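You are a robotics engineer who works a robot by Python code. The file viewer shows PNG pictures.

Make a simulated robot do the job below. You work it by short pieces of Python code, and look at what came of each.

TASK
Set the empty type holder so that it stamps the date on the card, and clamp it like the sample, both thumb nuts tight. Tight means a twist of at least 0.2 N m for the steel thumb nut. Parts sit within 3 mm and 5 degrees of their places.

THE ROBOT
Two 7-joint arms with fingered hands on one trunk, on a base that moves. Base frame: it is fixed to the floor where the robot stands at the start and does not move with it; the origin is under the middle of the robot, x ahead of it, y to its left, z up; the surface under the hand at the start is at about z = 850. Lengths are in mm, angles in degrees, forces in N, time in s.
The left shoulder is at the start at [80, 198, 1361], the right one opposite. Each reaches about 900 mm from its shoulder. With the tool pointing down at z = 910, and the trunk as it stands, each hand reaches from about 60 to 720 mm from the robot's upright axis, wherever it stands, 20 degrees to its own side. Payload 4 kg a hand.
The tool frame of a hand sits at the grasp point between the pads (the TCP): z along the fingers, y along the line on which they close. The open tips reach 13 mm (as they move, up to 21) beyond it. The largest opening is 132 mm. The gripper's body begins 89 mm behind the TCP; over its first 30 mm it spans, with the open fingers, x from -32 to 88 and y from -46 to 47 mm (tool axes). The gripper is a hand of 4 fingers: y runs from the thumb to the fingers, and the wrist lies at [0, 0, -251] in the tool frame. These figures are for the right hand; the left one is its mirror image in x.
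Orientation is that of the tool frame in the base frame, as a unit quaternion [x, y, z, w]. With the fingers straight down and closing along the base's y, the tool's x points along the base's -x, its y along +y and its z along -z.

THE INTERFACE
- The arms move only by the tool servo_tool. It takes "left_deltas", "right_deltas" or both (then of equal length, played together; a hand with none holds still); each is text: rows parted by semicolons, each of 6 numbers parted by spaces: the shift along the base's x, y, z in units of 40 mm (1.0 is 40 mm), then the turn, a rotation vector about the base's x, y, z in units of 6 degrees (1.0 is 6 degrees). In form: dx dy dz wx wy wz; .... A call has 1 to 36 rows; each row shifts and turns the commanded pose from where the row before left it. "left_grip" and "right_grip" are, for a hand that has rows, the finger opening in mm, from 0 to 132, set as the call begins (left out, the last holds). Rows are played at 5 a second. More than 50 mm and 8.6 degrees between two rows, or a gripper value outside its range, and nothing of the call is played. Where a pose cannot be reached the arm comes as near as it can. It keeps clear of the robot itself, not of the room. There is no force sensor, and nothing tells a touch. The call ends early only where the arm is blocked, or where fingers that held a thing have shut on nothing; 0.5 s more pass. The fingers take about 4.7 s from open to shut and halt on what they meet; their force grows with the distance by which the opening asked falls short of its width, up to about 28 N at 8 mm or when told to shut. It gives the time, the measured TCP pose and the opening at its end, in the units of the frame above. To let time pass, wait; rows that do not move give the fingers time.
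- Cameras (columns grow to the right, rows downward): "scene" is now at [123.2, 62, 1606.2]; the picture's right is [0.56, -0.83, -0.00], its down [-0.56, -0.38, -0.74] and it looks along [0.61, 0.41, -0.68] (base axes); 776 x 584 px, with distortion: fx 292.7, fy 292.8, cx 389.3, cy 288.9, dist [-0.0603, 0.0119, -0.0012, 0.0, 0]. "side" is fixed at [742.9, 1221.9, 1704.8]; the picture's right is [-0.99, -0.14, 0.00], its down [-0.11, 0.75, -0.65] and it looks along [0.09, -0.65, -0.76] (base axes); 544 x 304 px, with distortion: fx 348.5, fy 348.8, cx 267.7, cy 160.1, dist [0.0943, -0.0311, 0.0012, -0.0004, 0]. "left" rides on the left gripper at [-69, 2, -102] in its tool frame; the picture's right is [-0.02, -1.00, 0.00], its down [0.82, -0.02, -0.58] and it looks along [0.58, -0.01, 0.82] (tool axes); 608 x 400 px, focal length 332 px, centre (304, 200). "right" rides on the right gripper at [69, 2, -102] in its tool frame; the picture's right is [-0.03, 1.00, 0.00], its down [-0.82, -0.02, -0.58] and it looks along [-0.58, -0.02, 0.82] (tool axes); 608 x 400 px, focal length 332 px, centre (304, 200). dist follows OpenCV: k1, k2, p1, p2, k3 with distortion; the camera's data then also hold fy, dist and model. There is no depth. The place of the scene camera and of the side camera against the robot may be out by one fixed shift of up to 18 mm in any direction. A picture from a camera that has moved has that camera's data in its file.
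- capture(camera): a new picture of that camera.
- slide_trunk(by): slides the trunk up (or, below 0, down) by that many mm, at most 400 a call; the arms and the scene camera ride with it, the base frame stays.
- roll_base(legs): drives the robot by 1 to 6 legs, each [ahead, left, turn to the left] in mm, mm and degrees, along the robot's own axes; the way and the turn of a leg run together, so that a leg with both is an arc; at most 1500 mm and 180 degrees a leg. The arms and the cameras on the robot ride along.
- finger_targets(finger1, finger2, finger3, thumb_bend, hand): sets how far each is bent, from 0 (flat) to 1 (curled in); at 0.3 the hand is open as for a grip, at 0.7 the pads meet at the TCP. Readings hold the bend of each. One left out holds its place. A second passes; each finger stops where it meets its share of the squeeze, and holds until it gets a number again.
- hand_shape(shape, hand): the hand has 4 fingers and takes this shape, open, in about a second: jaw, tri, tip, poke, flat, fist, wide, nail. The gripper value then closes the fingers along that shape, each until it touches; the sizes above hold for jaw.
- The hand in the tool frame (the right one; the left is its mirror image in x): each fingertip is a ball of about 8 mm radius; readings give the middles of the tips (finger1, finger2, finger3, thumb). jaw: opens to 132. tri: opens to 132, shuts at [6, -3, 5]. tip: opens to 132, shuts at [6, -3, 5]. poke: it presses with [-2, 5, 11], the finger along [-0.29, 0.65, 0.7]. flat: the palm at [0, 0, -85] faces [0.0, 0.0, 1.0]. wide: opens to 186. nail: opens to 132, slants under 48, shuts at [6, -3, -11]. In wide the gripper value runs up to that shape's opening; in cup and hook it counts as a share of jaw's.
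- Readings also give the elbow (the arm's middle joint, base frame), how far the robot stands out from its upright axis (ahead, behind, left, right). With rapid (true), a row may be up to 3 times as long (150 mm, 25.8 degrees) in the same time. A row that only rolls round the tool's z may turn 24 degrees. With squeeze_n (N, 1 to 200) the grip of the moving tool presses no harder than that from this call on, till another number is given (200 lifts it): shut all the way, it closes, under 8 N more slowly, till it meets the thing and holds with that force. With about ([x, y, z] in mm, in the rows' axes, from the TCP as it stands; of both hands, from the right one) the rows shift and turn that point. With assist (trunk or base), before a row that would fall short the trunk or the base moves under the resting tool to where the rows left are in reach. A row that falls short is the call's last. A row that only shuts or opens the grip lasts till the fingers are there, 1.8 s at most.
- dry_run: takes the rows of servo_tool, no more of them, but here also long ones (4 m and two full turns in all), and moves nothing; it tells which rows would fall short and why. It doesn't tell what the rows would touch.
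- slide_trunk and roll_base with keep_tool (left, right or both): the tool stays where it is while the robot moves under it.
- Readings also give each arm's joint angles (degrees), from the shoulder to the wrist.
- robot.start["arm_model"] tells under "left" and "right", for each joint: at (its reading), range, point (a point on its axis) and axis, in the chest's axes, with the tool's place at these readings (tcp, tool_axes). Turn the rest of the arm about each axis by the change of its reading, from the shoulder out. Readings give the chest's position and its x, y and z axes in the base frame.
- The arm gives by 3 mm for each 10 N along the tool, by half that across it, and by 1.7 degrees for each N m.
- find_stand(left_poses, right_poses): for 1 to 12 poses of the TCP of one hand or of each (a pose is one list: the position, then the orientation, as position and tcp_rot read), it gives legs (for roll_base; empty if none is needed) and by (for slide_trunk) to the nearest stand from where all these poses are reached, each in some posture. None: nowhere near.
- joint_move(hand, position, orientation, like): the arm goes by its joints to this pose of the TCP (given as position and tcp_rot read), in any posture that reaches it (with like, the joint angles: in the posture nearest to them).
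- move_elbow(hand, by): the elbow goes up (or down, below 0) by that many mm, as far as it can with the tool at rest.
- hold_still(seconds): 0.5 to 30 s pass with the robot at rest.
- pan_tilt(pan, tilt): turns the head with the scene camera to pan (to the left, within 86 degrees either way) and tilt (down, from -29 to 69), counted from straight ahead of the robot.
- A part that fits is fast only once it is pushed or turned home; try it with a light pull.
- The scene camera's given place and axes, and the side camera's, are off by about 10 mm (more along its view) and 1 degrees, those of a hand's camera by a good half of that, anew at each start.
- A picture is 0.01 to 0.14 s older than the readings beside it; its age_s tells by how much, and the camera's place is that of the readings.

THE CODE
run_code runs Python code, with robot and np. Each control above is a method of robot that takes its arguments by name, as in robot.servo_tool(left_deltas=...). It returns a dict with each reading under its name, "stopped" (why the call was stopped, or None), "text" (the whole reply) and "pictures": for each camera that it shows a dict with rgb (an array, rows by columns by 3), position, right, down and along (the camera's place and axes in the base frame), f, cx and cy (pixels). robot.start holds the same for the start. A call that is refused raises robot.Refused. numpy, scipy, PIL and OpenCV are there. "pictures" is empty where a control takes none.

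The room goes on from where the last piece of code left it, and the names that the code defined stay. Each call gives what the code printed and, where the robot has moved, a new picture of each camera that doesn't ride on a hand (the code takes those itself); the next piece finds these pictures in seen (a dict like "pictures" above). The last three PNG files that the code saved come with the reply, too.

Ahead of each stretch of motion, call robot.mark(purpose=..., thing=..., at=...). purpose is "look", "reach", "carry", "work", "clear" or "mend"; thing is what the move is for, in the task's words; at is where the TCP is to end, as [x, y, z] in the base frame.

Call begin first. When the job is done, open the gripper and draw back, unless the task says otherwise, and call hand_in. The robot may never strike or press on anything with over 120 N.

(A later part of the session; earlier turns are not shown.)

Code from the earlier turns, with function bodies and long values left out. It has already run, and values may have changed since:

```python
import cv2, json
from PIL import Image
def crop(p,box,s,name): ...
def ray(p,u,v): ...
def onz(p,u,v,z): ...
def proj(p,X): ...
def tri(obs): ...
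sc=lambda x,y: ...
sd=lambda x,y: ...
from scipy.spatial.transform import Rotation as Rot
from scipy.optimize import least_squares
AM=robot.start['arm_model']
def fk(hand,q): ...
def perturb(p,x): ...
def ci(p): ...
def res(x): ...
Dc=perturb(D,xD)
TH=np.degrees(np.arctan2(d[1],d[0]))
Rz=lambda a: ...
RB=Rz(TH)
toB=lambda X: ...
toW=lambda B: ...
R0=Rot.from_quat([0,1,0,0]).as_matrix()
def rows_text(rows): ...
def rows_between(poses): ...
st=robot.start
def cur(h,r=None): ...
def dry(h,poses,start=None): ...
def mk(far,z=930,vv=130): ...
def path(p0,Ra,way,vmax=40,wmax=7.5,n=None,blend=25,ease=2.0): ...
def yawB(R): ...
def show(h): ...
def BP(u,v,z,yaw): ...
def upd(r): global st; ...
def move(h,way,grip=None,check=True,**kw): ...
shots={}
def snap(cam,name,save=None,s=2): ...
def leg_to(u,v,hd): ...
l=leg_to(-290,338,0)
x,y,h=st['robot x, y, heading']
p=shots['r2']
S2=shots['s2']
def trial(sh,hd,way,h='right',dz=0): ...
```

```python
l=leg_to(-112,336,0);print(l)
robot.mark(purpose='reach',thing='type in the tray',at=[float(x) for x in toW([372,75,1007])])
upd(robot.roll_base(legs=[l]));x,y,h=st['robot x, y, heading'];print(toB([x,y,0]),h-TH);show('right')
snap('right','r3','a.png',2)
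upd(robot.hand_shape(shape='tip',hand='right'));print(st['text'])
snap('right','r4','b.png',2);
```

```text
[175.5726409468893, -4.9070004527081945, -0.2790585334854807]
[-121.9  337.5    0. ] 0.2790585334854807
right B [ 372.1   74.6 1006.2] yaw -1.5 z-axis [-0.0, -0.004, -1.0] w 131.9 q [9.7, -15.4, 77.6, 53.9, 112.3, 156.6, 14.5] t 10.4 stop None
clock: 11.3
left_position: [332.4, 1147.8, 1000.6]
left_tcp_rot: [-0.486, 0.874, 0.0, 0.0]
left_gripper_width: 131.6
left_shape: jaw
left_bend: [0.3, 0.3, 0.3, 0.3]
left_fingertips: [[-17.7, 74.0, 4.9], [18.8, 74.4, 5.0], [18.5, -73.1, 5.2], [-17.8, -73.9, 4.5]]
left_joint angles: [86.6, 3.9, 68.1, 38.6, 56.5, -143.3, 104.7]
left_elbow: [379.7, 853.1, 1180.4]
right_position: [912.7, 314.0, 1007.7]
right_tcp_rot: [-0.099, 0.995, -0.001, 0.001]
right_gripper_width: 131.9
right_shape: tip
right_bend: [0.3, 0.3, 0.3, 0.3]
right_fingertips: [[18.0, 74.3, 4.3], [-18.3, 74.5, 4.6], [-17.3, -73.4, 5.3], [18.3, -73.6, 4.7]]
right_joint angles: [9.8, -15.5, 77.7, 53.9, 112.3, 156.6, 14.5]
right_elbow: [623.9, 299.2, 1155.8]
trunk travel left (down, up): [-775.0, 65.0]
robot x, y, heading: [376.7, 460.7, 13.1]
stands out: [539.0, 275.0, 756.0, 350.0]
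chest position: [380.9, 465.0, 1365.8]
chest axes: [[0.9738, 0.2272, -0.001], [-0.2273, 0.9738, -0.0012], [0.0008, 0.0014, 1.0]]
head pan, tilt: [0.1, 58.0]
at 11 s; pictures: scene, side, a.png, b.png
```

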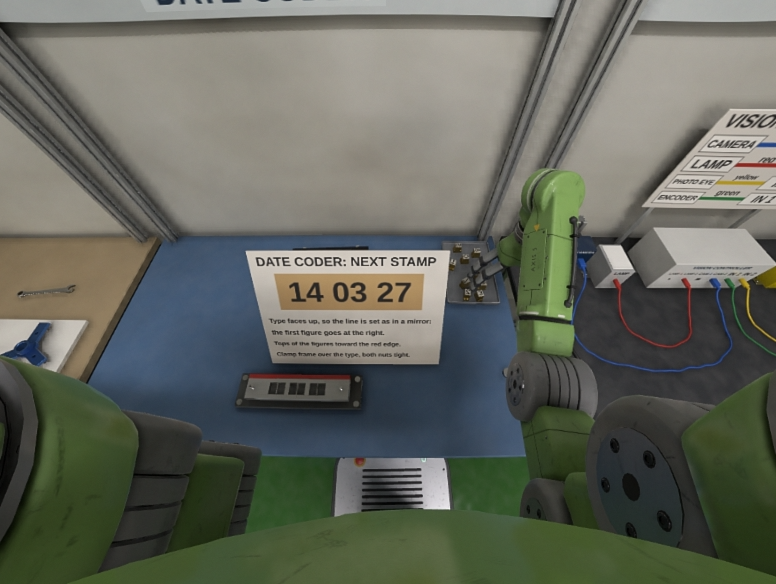

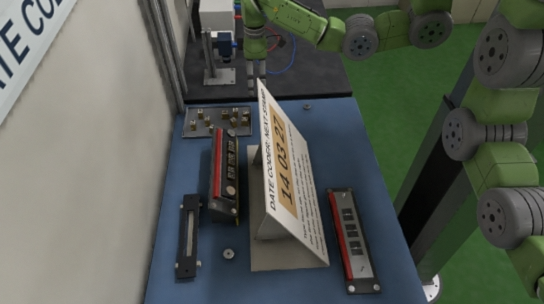

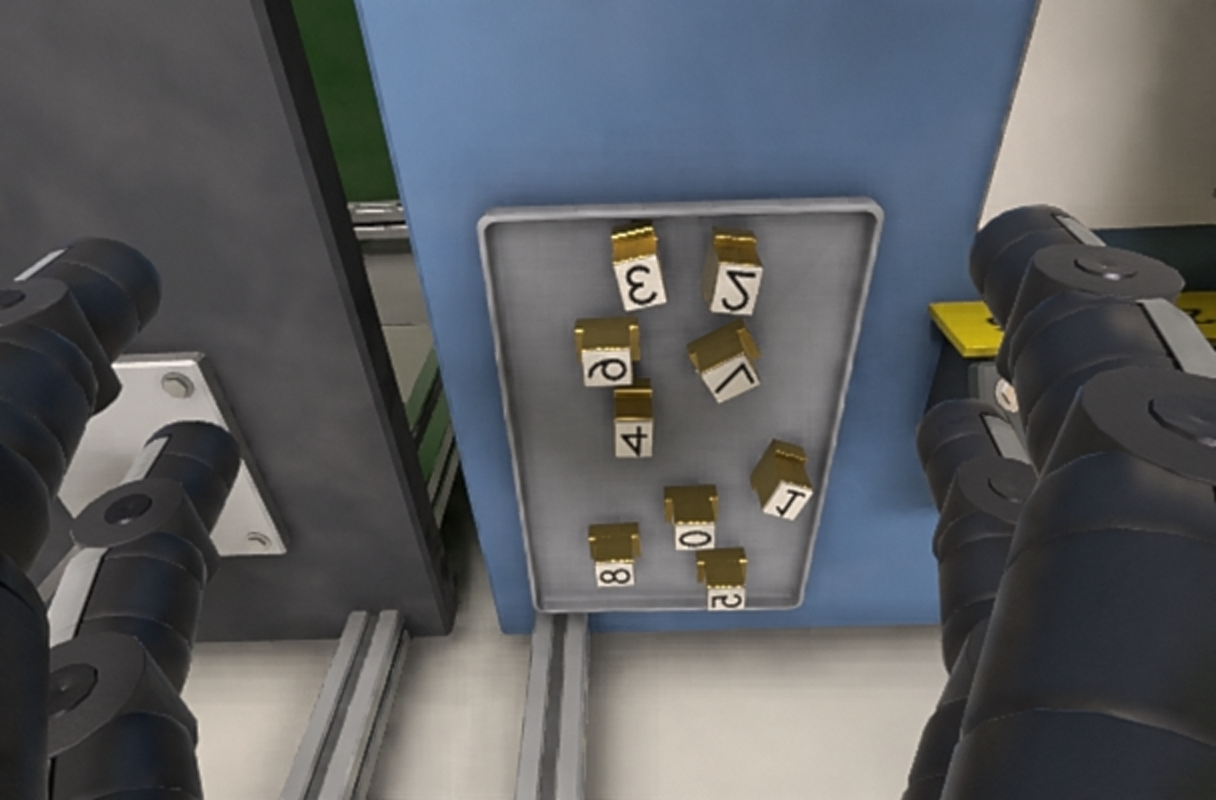

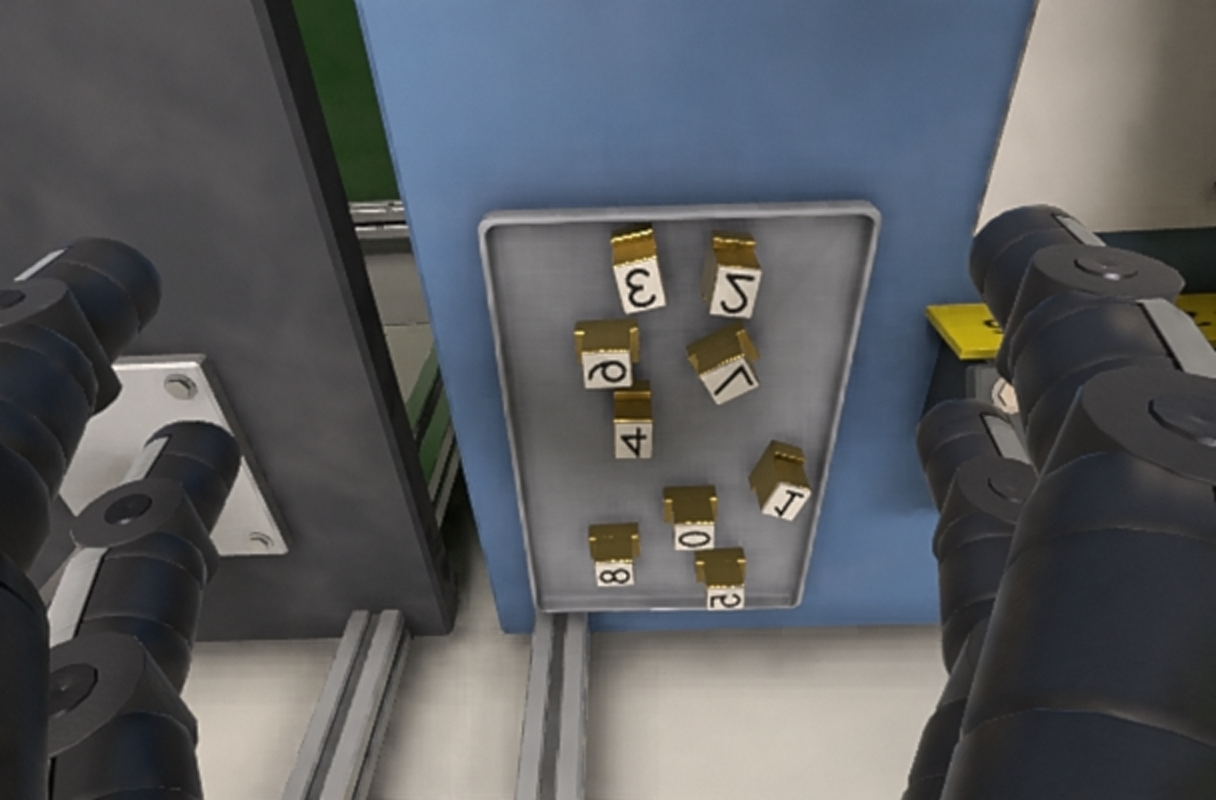

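```python
shots['s4']=seen['scene'];shots['d4']=seen['side']
def ortho(p,u0,u1,v0,v1,z,s=6,name=None,grid=10):
    # top view: up=+u, left=+v
    us=u1-(np.arange(int((u1-u0)*s))+.5)/s; vs=v1-(np.arange(int((v1-v0)*s))+.5)/s
    U,V=np.meshgrid(us,vs,indexing='ij');X=toW(np.stack([U.ravel(),V.ravel(),np.full(U.size,z)],1))
    if 'dist' in p: px=proj(p,X)
    else:
        d=X-p['position'];w=d@p['along'];px=np.stack([p['cx']+p['f']*(d@p['right'])/w,p['cy']+p['f']*(d@p['down'])/w],1)
    px=px.reshape(*U.shape,2).astype(np.float32)
    im=cv2.remap(np.ascontiguousarray(p['rgb']),px[...,0],px[...,1],cv2.INTER_CUBIC)
    if name:
        o=im.copy()
        for u in np.arange(np.ceil(u0/grid)*grid,u1,grid):
            y=int((u1-u)*s);cv2.line(o,(0,y),(8,y),(255,255,0),1);cv2.putText(o,'%d'%u,(10,y+4),0,.4,(255,255,0),1)
            for v in np.arange(np.ceil(v0/grid)*grid,v1,grid): cv2.circle(o,(int((v1-v)*s),y),1,(255,0,255),-1)
        for v in np.arange(np.ceil(v0/grid)*grid,v1,grid):
            x=int((v1-v)*s);cv2.line(o,(x,0),(x,8),(255,255,0),1);cv2.putText(o,'%d'%v,(x-12,20),0,.4,(255,255,0),1)
        Image.fromarray(o).save(name)
    return im
def faces(p,u0,u1,v0,v1,z,s=6,thr=None):
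    im=ortho(p,u0,u1,v0,v1,z,s).astype(float);g=im[...,2]
    m=((g>(thr or 165))&(im[...,0]-g>4)).astype(np.uint8)
    m=cv2.morphologyEx(m,cv2.MORPH_CLOSE,cv2.getStructuringElement(cv2.MORPH_ELLIPSE,(4*s+1,4*s+1)))
    out=[]
    for c in cv2.findContours(m,cv2.RETR_EXTERNAL,cv2.CHAIN_APPROX_NONE)[0]:
        (x,y),(w,h),a=cv2.minAreaRect(c)
        if w*h/s/s<150: continue
        out.append((u1-(y+.5)/s,v1-(x+.5)/s,w/s,h/s,a))
    return np.array(out)
h2=lambda p,x,y:(p,x/2-.25,y/2-.25)
r2,r3,r4=shots['r2'],shots['r3'],shots['r4']
c8=lambda x,y:(r2,255+(x+.5)/8-.5,255+(y+.5)/8-.5)
for n,a,b in [('3',(518,345),(641,288)),('2',(787,357),(735,292)),('7',(778,540),(729,381)),('4',(499,663),(633,441)),('1',(956,805),(785,503)),('0',(682,882),(694,537)),('trayfr',(62,125),(480,215)),('trayfl',(1203,113),(880,205)),('traybl',(1022,1005),(802,607))]:
    X,e=tri([c8(*a),h2(r4,*b)]);print(n,toB(X),e)
ortho(r4,385,625,20,190,884,5,'a.png')
print(faces(r4,385,625,35,175,884))
print(faces(r3,385,625,35,175,884))
print(faces(r2,385,625,35,175,884))
```

```text
3 [406.7  86.2 888.9] [0.6, 0.6]
2 [409.9 120.4 889.4] [0.8, 0.8]
7 [448.8 120.3 889.4] [0.9, 0.9]
4 [478.   81.3 888.4] [1.0, 1.0]
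1 [518.2 149.5 888.2] [1.0, 1.0]
0 [537.5 108.3 888.9] [0.9, 0.9]
trayfr [382.9  28.4 871. ] [0.7, 0.7]
trayfl [387.1 174.6 870.9] [1.0, 1.0]
traybl [618.8 172.4 869.2] [0.3, 0.3]
[[408.   85.1  20.1  15.4  79.5]
 [412.7 120.5  15.   18.8   8.9]
 [443.6  70.8  16.8  17.9  89.4]
 [521.4 150.3  15.7  19.8  22.2]
 [542.1 107.9  18.2  18.4  88.6]
 [567.1  67.8  19.3  18.4  87.7]
 [589.4 125.3  18.3  18.8  90. ]]
[[406.8  84.6  19.6  15.3  79.1]
 [411.3 119.9  15.2  18.8   8.3]
 [442.2  70.4  16.7  18.   90. ]
 [519.6 149.7  15.9  19.5  23.2]
 [540.3 107.6  18.3  18.2   0. ]
 [565.4  67.7  19.4  18.5  87.3]
 [587.2 125.2  18.3  18.8  90. ]]
[[411.8  86.8  22.   15.2  80. ]
 [416.9 122.3  15.4  20.2   9.2]
 [447.8  72.5  20.2  18.8  90. ]
 [457.2 122.1  17.7  19.7  62. ]
 [486.   82.4  16.1  20.4   3.3]
 [526.4 151.7  16.9  22.1  21.8]
 [546.1 109.4  21.1  18.9  89.1]
 [571.3  69.2  22.4  19.9  84.8]
 [593.8 127.1  21.3  18.3  90. ]]
at 11 s; pictures: a.png
```

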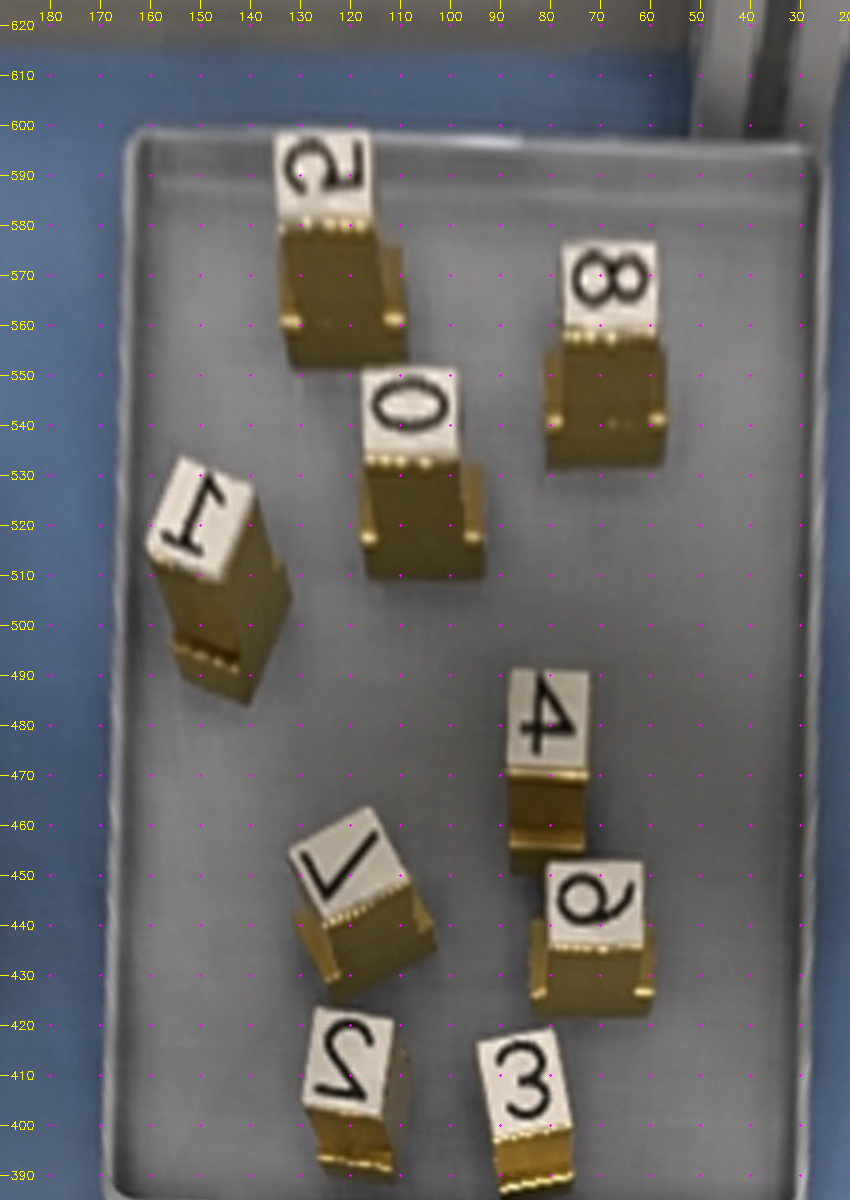

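```python
def chest():
    return np.array(st['chest position']),np.array(st['chest axes']).T
def ik(h,p,R,q0=None):
    c,C=chest();pc=C.T@(p-c);Rc=C.T@R;q0=np.array(q0 if q0 is not None else st[h+'_joint angles'],float)
    rg=np.array(AM[h]['range']).copy();rg[6]=[-720,720]
    def f(q):
        a,B,_,_=fk(h,q);return np.concatenate([a-pc,5*np.degrees(Rot.from_matrix(B@Rc.T).as_rotvec()),.005*(q-q0)[:6],[.01*(q[2]-q[3])]])
    s=least_squares(f,np.clip(q0,rg[:,0]+.1,rg[:,1]-.1),bounds=(rg[:,0],rg[:,1]));return s.x,np.linalg.norm(s.fun[:6])
for u,v in [(449,120),(410,120),(407,86),(537,108),(478,81),(518,150),(154,490),(154,605)]:
    print((u,v),*ik('right',*BP(u,v,895,0)))
print(*ik('right',*BP(154,605,895,20)))
for n,a,b in [('label bot',(851,579),(926,305)),('label top',(868,637),(958,358)),('screw',(900,673),(1003,398))]:
    X,e=tri([h2(r2,*a),h2(r4,*b)]);print(n,toB(X),e)
crop(r2,(400,270,520,400),8,'a.png')
S4=shots['s4']
ortho(S4,90,230,400,740,872,4,'b.png',20)
ortho(Dc,90,230,400,740,872,4,'c.png',20);
```

```text
(449, 120) [  2.9   8.2  46.   45.3 136.9 123.8  44.3] 0.0006471332313696486
(410, 120) [  3.1  -2.8  52.7  52.1 134.4 127.8  41.6] 0.0004539075015331513
(407, 86) [  7.5  -2.8  52.7  52.1 134.4 127.8  37.3] 0.0004560208835677732
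(537, 108) [  3.7  39.6  23.4  24.9 146.1 106.7  52.7] 0.002505908485876882
(478, 81) [  7.   18.   39.5  39.  139.5 119.2  42.8] 0.0009471608714472688
(518, 150) [ -0.5  30.9  30.3  30.6 143.4 112.1  54.2] 0.0016329906533838427
(154, 490) [-60.7 -16.9  60.4  60.3 132.6 130.8 103.6] 0.0004898050183919669
(154, 605) [-67.1  12.2  43.5  42.8 138.  122.  115.3] 0.0007760261663218969
[-67.1  12.2  43.5  42.8 138.  122.   95.3] 0.0007760262077119505
label bot [435.9 206.7 858.1] [1.0, 1.0]
label top [440.6 206.4 892.8] [0.9, 0.9]
screw [449.4 219.  908.2] [1.4, 1.4]
at 11 s; pictures: a.png, b.png, c.png
```

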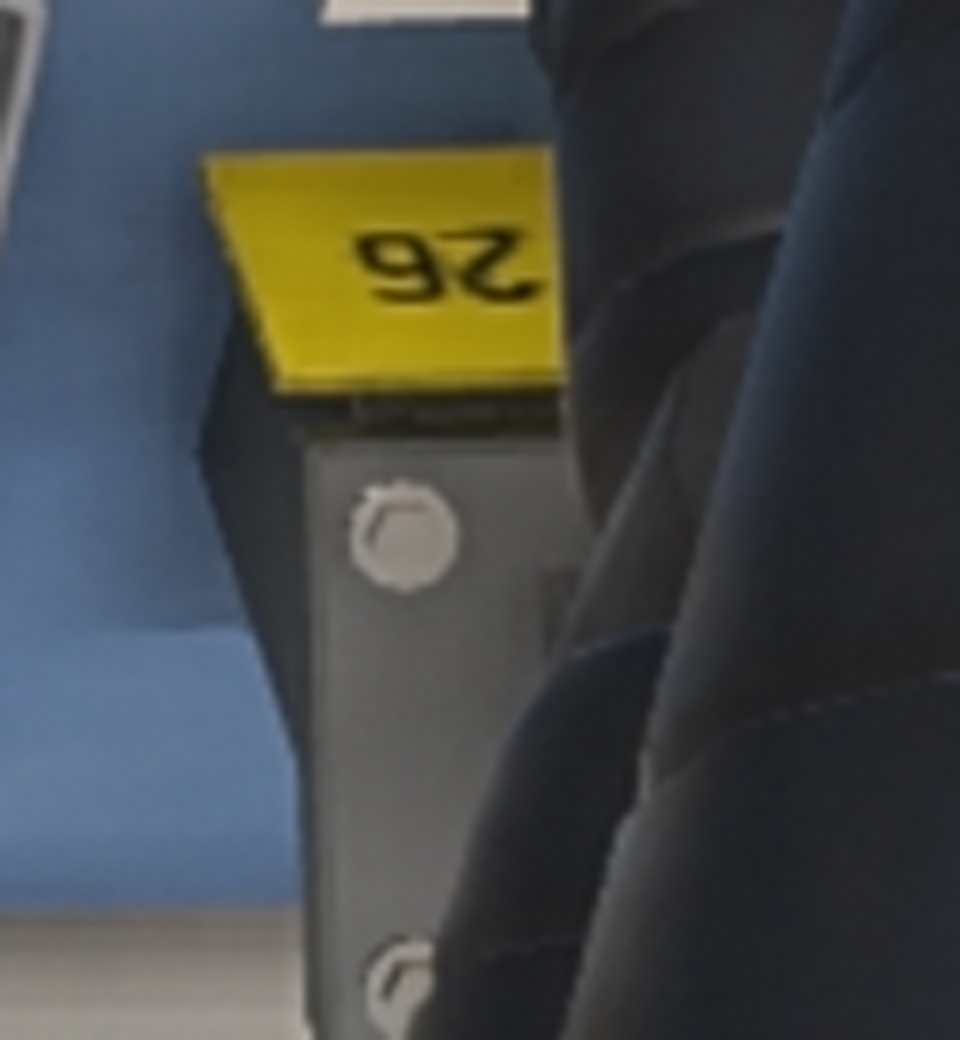

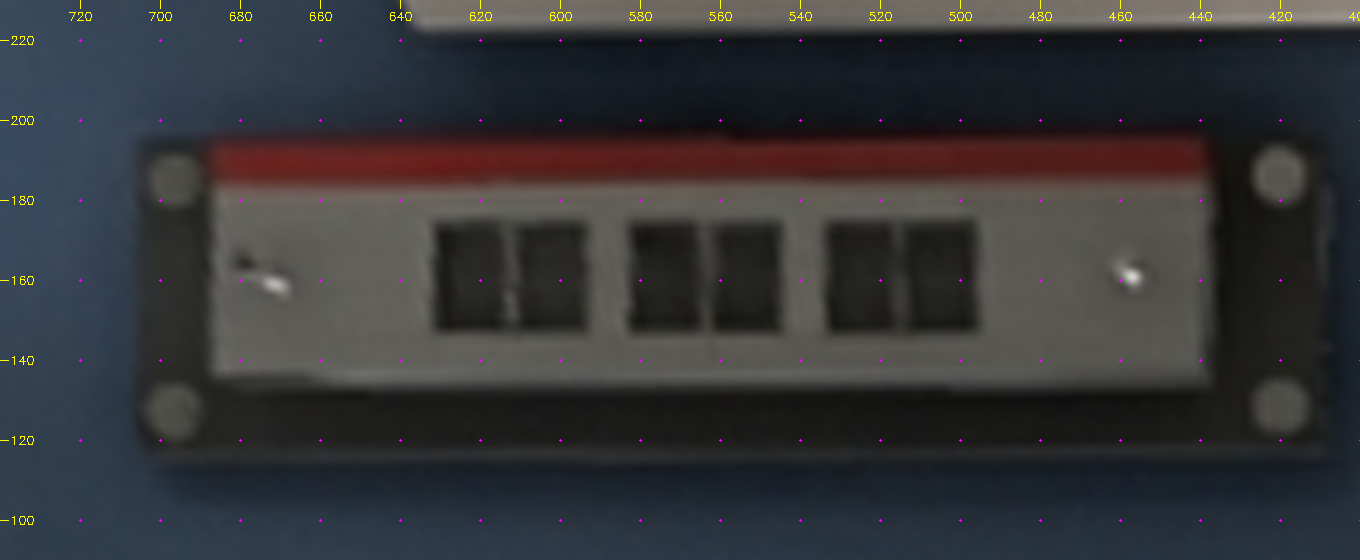

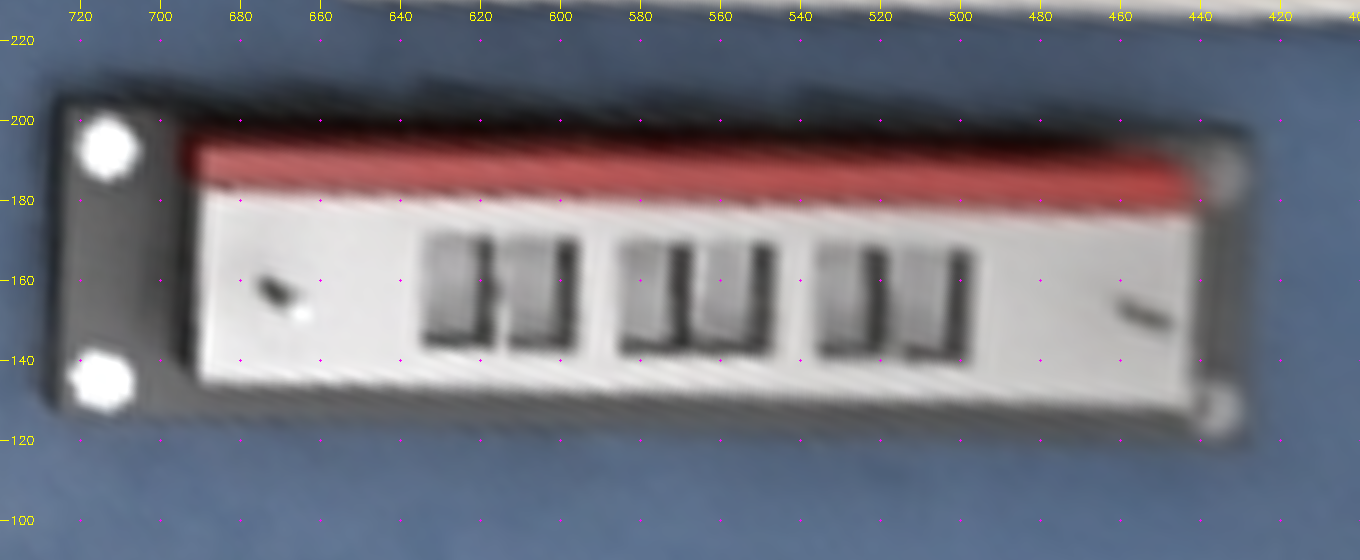

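```python
def mark(purpose,thing,pose): robot.mark(purpose=purpose,thing=thing,at=[round(float(x),1) for x in pose[0]])
def GP(u,v,z,yaw,px=18,py=0):
    # TCP pose so that the tool point (px,py) stands over (u,v)
    R=RB@Rz(yaw)@R0; return (toW([u,v,z])-R@np.array([px,py,0.]),R)
mark('reach','type 4',GP(478,81.3,890,-1))
move('right',[GP(478,81.3,935,-1)],grip=28,vmax=16)
print(st['right_bend'],st['right_fingertips'])
snap('right','r5','a.png',2);print(shots['r5']['st']['right_fingertips'],shots['r5']['st']['clock'])
```

```text
rows 12 right B [498.7  80.  933.1] yaw -1.0 z-axis [-0.0, -0.004, -1.0] w 27.3 q [6.9, 23.6, 37.1, 41.1, 134.8, 127.1, 39.3] t 14.0 stop None
[0.62, 0.62, 0.62, 0.61] [[17.1, 20.9, 4.8], [-18.4, 20.7, 5.0], [-17.9, -21.0, 4.7], [18.7, -21.2, 5.9]]
[[17.1, 20.9, 4.8], [-18.4, 20.7, 5.0], [-17.9, -21.0, 4.7], [18.7, -21.2, 5.9]] 14.0
at 14 s; pictures: scene, side, a.png
```

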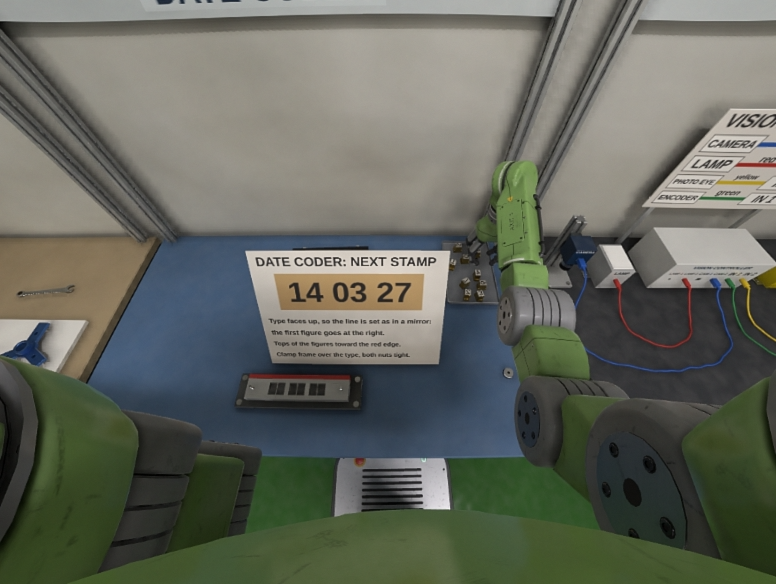

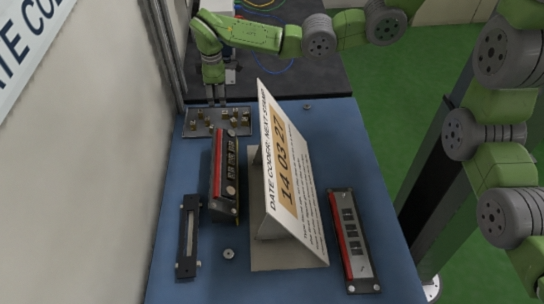

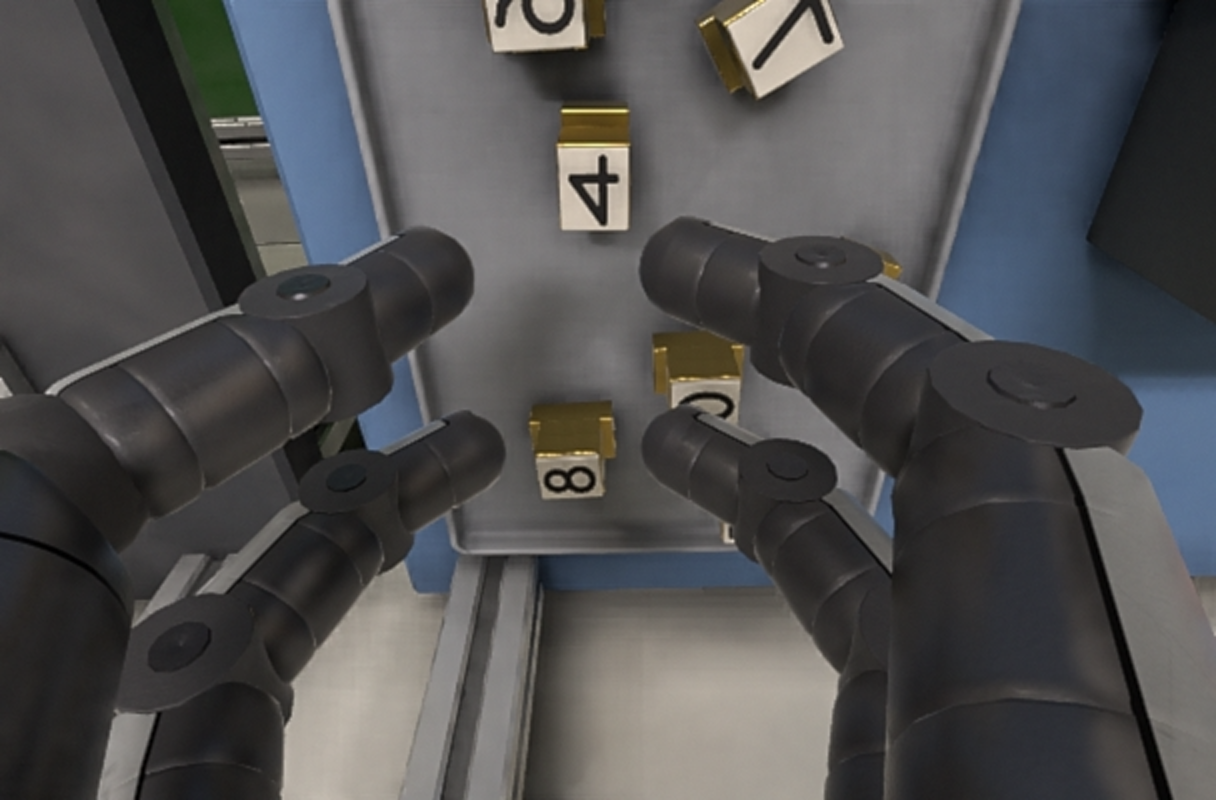

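```python
def toolpose(p):
    h=p['cam'];return np.array(p['st'][h+'_position']),Rot.from_quat(p['st'][h+'_tcp_rot']).as_matrix()
def intool(p):
    t,R=toolpose(p);q=dict(p);q['position']=R.T@(p['position']-t)
    for k in('right','down','along'):q[k]=R.T@p[k]
    return q
np.set_printoptions(precision=3)
for n in ('r0','r1','r2','r3','r4','r5'):
    q=intool(shots[n]);print(n,q['position'],q['right'],q['along'])
np.set_printoptions(precision=1)
r5=shots['r5'];q=intool(r5)
def onx(q,u,v,x):
    o,d=ray(q,u,v);return o+d*(x-o[0])/d[0]
print('DIP',onx(q,410,128,27),onx(q,151,143,27),'PIP',onx(q,516,192,29))
def drawtips(p,q,name,box,s,tips=None):
    x0,y0,x1,y1=box
    im=cv2.resize(np.ascontiguousarray(p['rgb'][y0:y1,x0:x1]),None,fx=s,fy=s,interpolation=cv2.INTER_CUBIC)
    for t in (tips if tips is not None else p['st'][p['cam']+'_fingertips']):
        d=np.array(t)-q['position'];d/=np.linalg.norm(d);a=np.cross(d,[0,1,0]);a/=np.linalg.norm(a);b=np.cross(d,a)
        for X in proj(q,np.array([t+8*(a*np.cos(k)+b*np.sin(k)) for k in np.linspace(0,6.28,40)])):
            cv2.circle(im,(int((X[0]-x0+.5)*s),int((X[1]-y0+.5)*s)),1,(255,0,0),-1)
    Image.fromarray(im).save(name)
drawtips(r5,q,'a.png',(160,90,400,260),5)
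drawtips(r4,intool(r4),'b.png',(0,80,608,280),2)
```

```text
r0 [  69.005    2.262 -102.8  ] [-0.025  1.     0.001] [-0.577 -0.015  0.817]
r1 [  69.689    1.701 -102.412] [-0.028  1.    -0.   ] [-0.578 -0.016  0.816]
r2 [  68.936    2.505 -101.559] [-0.027  1.    -0.001] [-0.575 -0.015  0.818]
r3 [  70.698    2.782 -101.284] [-0.026  1.     0.001] [-0.576 -0.016  0.817]
r4 [  67.828    2.431 -101.727] [-0.028  1.     0.   ] [-0.576 -0.016  0.817]
r5 [  70.261    3.35  -103.985] [-0.027  1.     0.002] [-0.578 -0.017  0.816]
DIP [27.  35.7 -4.5] [ 27.  -44.8 -11. ] PIP [ 29.   47.9 -44.4]
at 14 s; pictures: a.png, b.png
```

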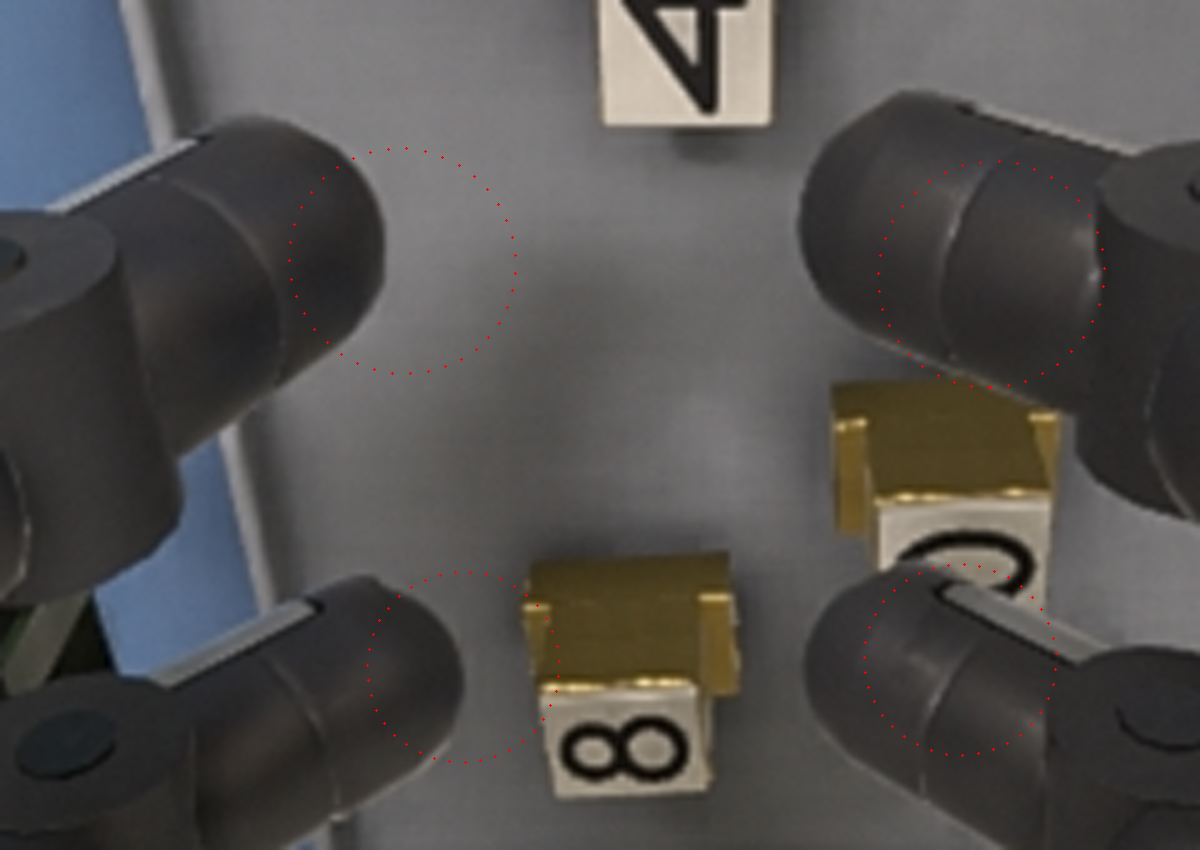

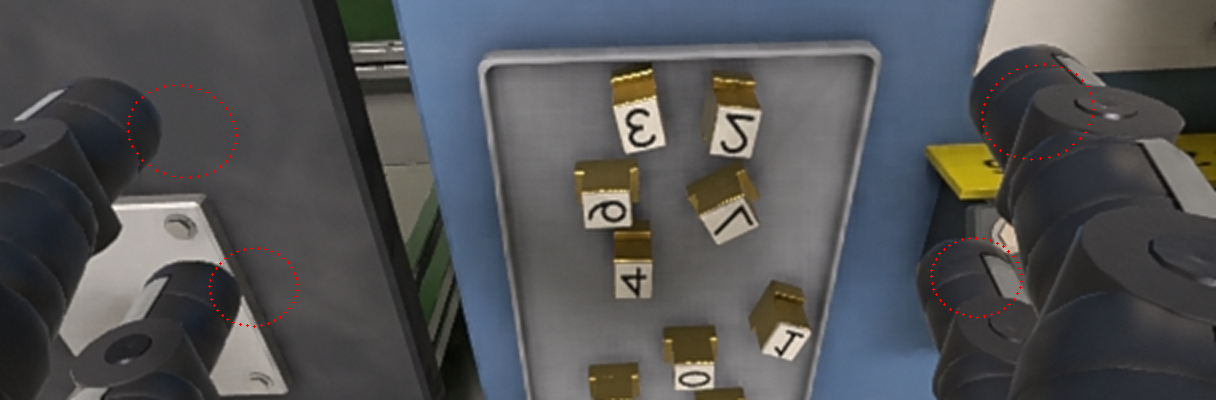

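```python
from scipy.ndimage import map_coordinates
r6=snap('right','r6');print(r6['position'],r5['position'],r6['st']['right_position'],r5['st']['right_position'],r6['st']['right_fingertips'],r6['st']['clock'])
def radial(p,c,r0,angs,w=5):
    g=cv2.GaussianBlur(p['rgb'].astype(np.float32),(0,0),.6).mean(2);out=[]
    for a in np.radians(angs):
        rr=np.arange(r0-w,r0+w,.1);v=map_coordinates(g,[c[1]+rr*np.sin(a),c[0]+rr*np.cos(a)],order=3);d=np.gradient(v);k=np.argmax(d)
        out.append((c[0]+rr[k]*np.cos(a),c[1]+rr[k]*np.sin(a)))
    return np.array(out)
sil=[]
for p,i,c,r,an in [(r6,3,(213,136),24,(-60,55)),(r6,0,(344,133),24,(125,235)),(r6,2,(233,226),20,(-50,50)),(r6,1,(341,223),20,(125,225)),
                   (r4,3,(52,145),28,(-80,20)),(r4,0,(511,128),26,(150,270)),(r4,2,(98,231),21,(-80,20)),(r4,1,(479,220),20,(170,260))]:
    sil.append((p,i,radial(p,c,r,np.linspace(*an,14),4)))
for nm,pp in(('a.png',r6),('b.png',r4)):
    im=cv2.resize(pp['rgb'][0:270],None,fx=2.5,fy=2.5,interpolation=cv2.INTER_CUBIC)
    for p,i,e in sil:
        if p is pp:
            for x in e: cv2.circle(im,(int((x[0]+.5)*2.5),int((x[1]+.5)*2.5)),1,(255,0,0),-1)
    Image.fromarray(im).save(nm)
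crop(r6,(230,0,440,260),5,'c.png')
```

```text
[ 969.6  336.6 1037.1] [ 969.6  336.6 1037.1] [1039.1, 347.3, 933.1] [1039.1, 347.3, 933.1] [[17.1, 20.9, 4.8], [-18.4, 20.7, 5.0], [-17.9, -21.0, 4.7], [18.7, -21.2, 5.9]] 14.0
at 14 s; pictures: a.png, b.png, c.png
```

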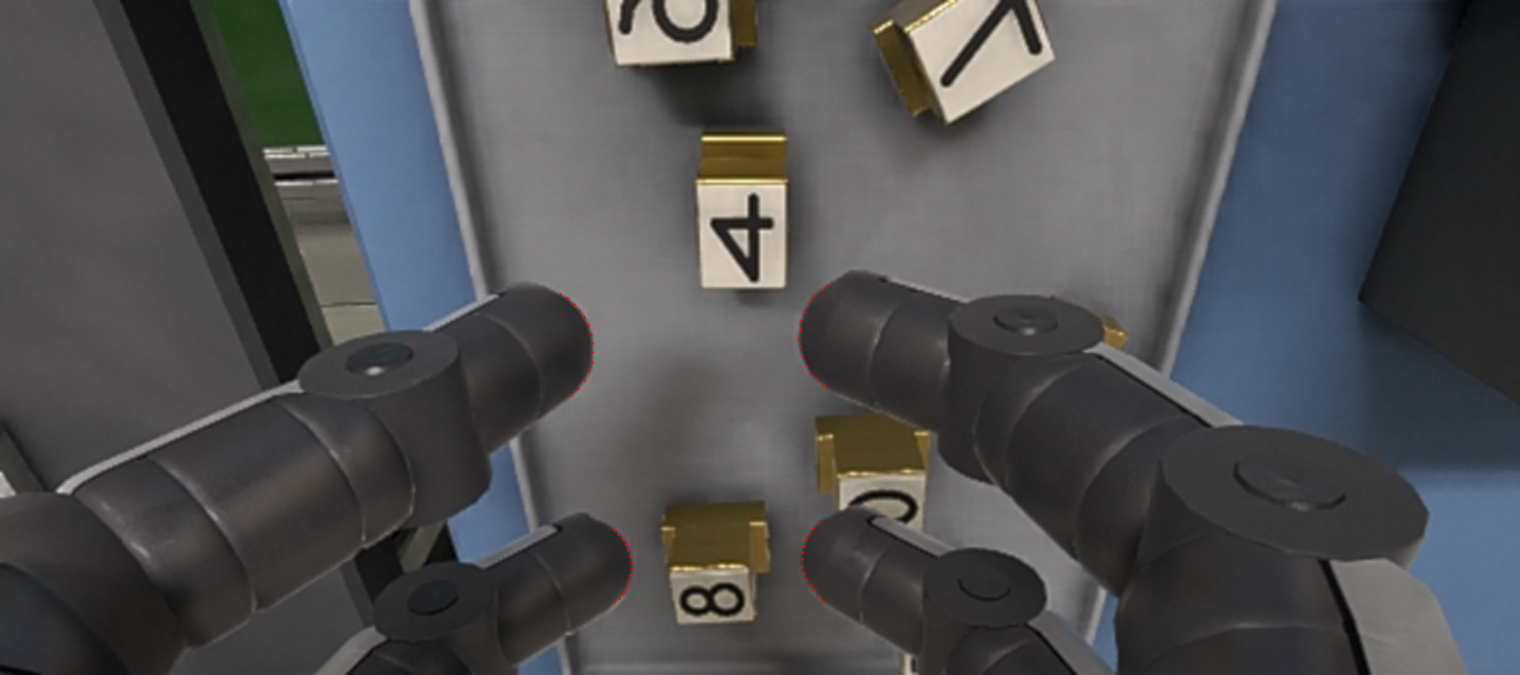

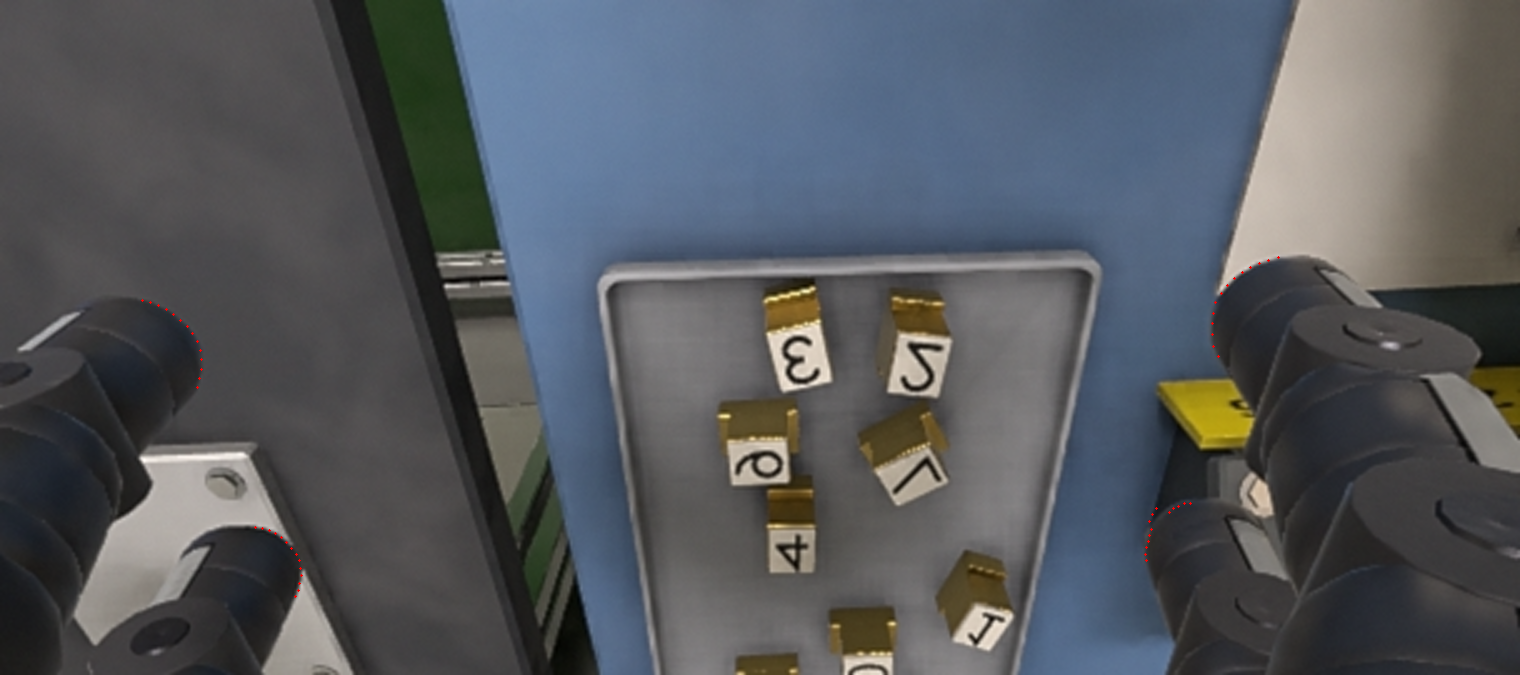

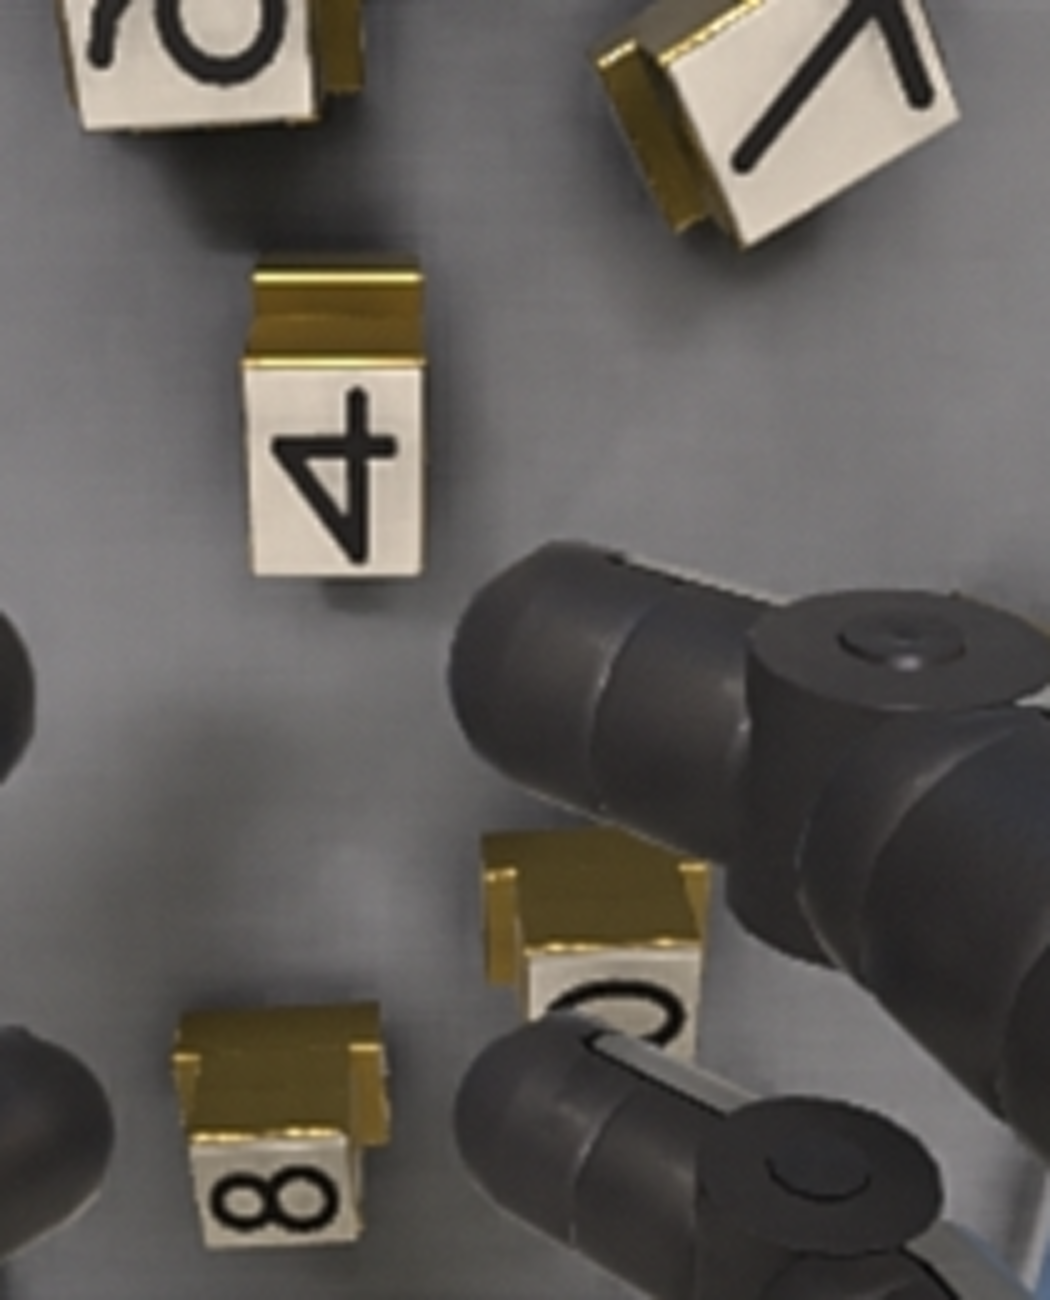

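```python
crop(r4,(280,105,420,240),9,'a.png');crop(r4,(260,210,420,320),9,'b.png');crop(r6,(200,190,440,310),5,'c.png')
```

```text
at 14 s; pictures: a.png, b.png, c.png
```

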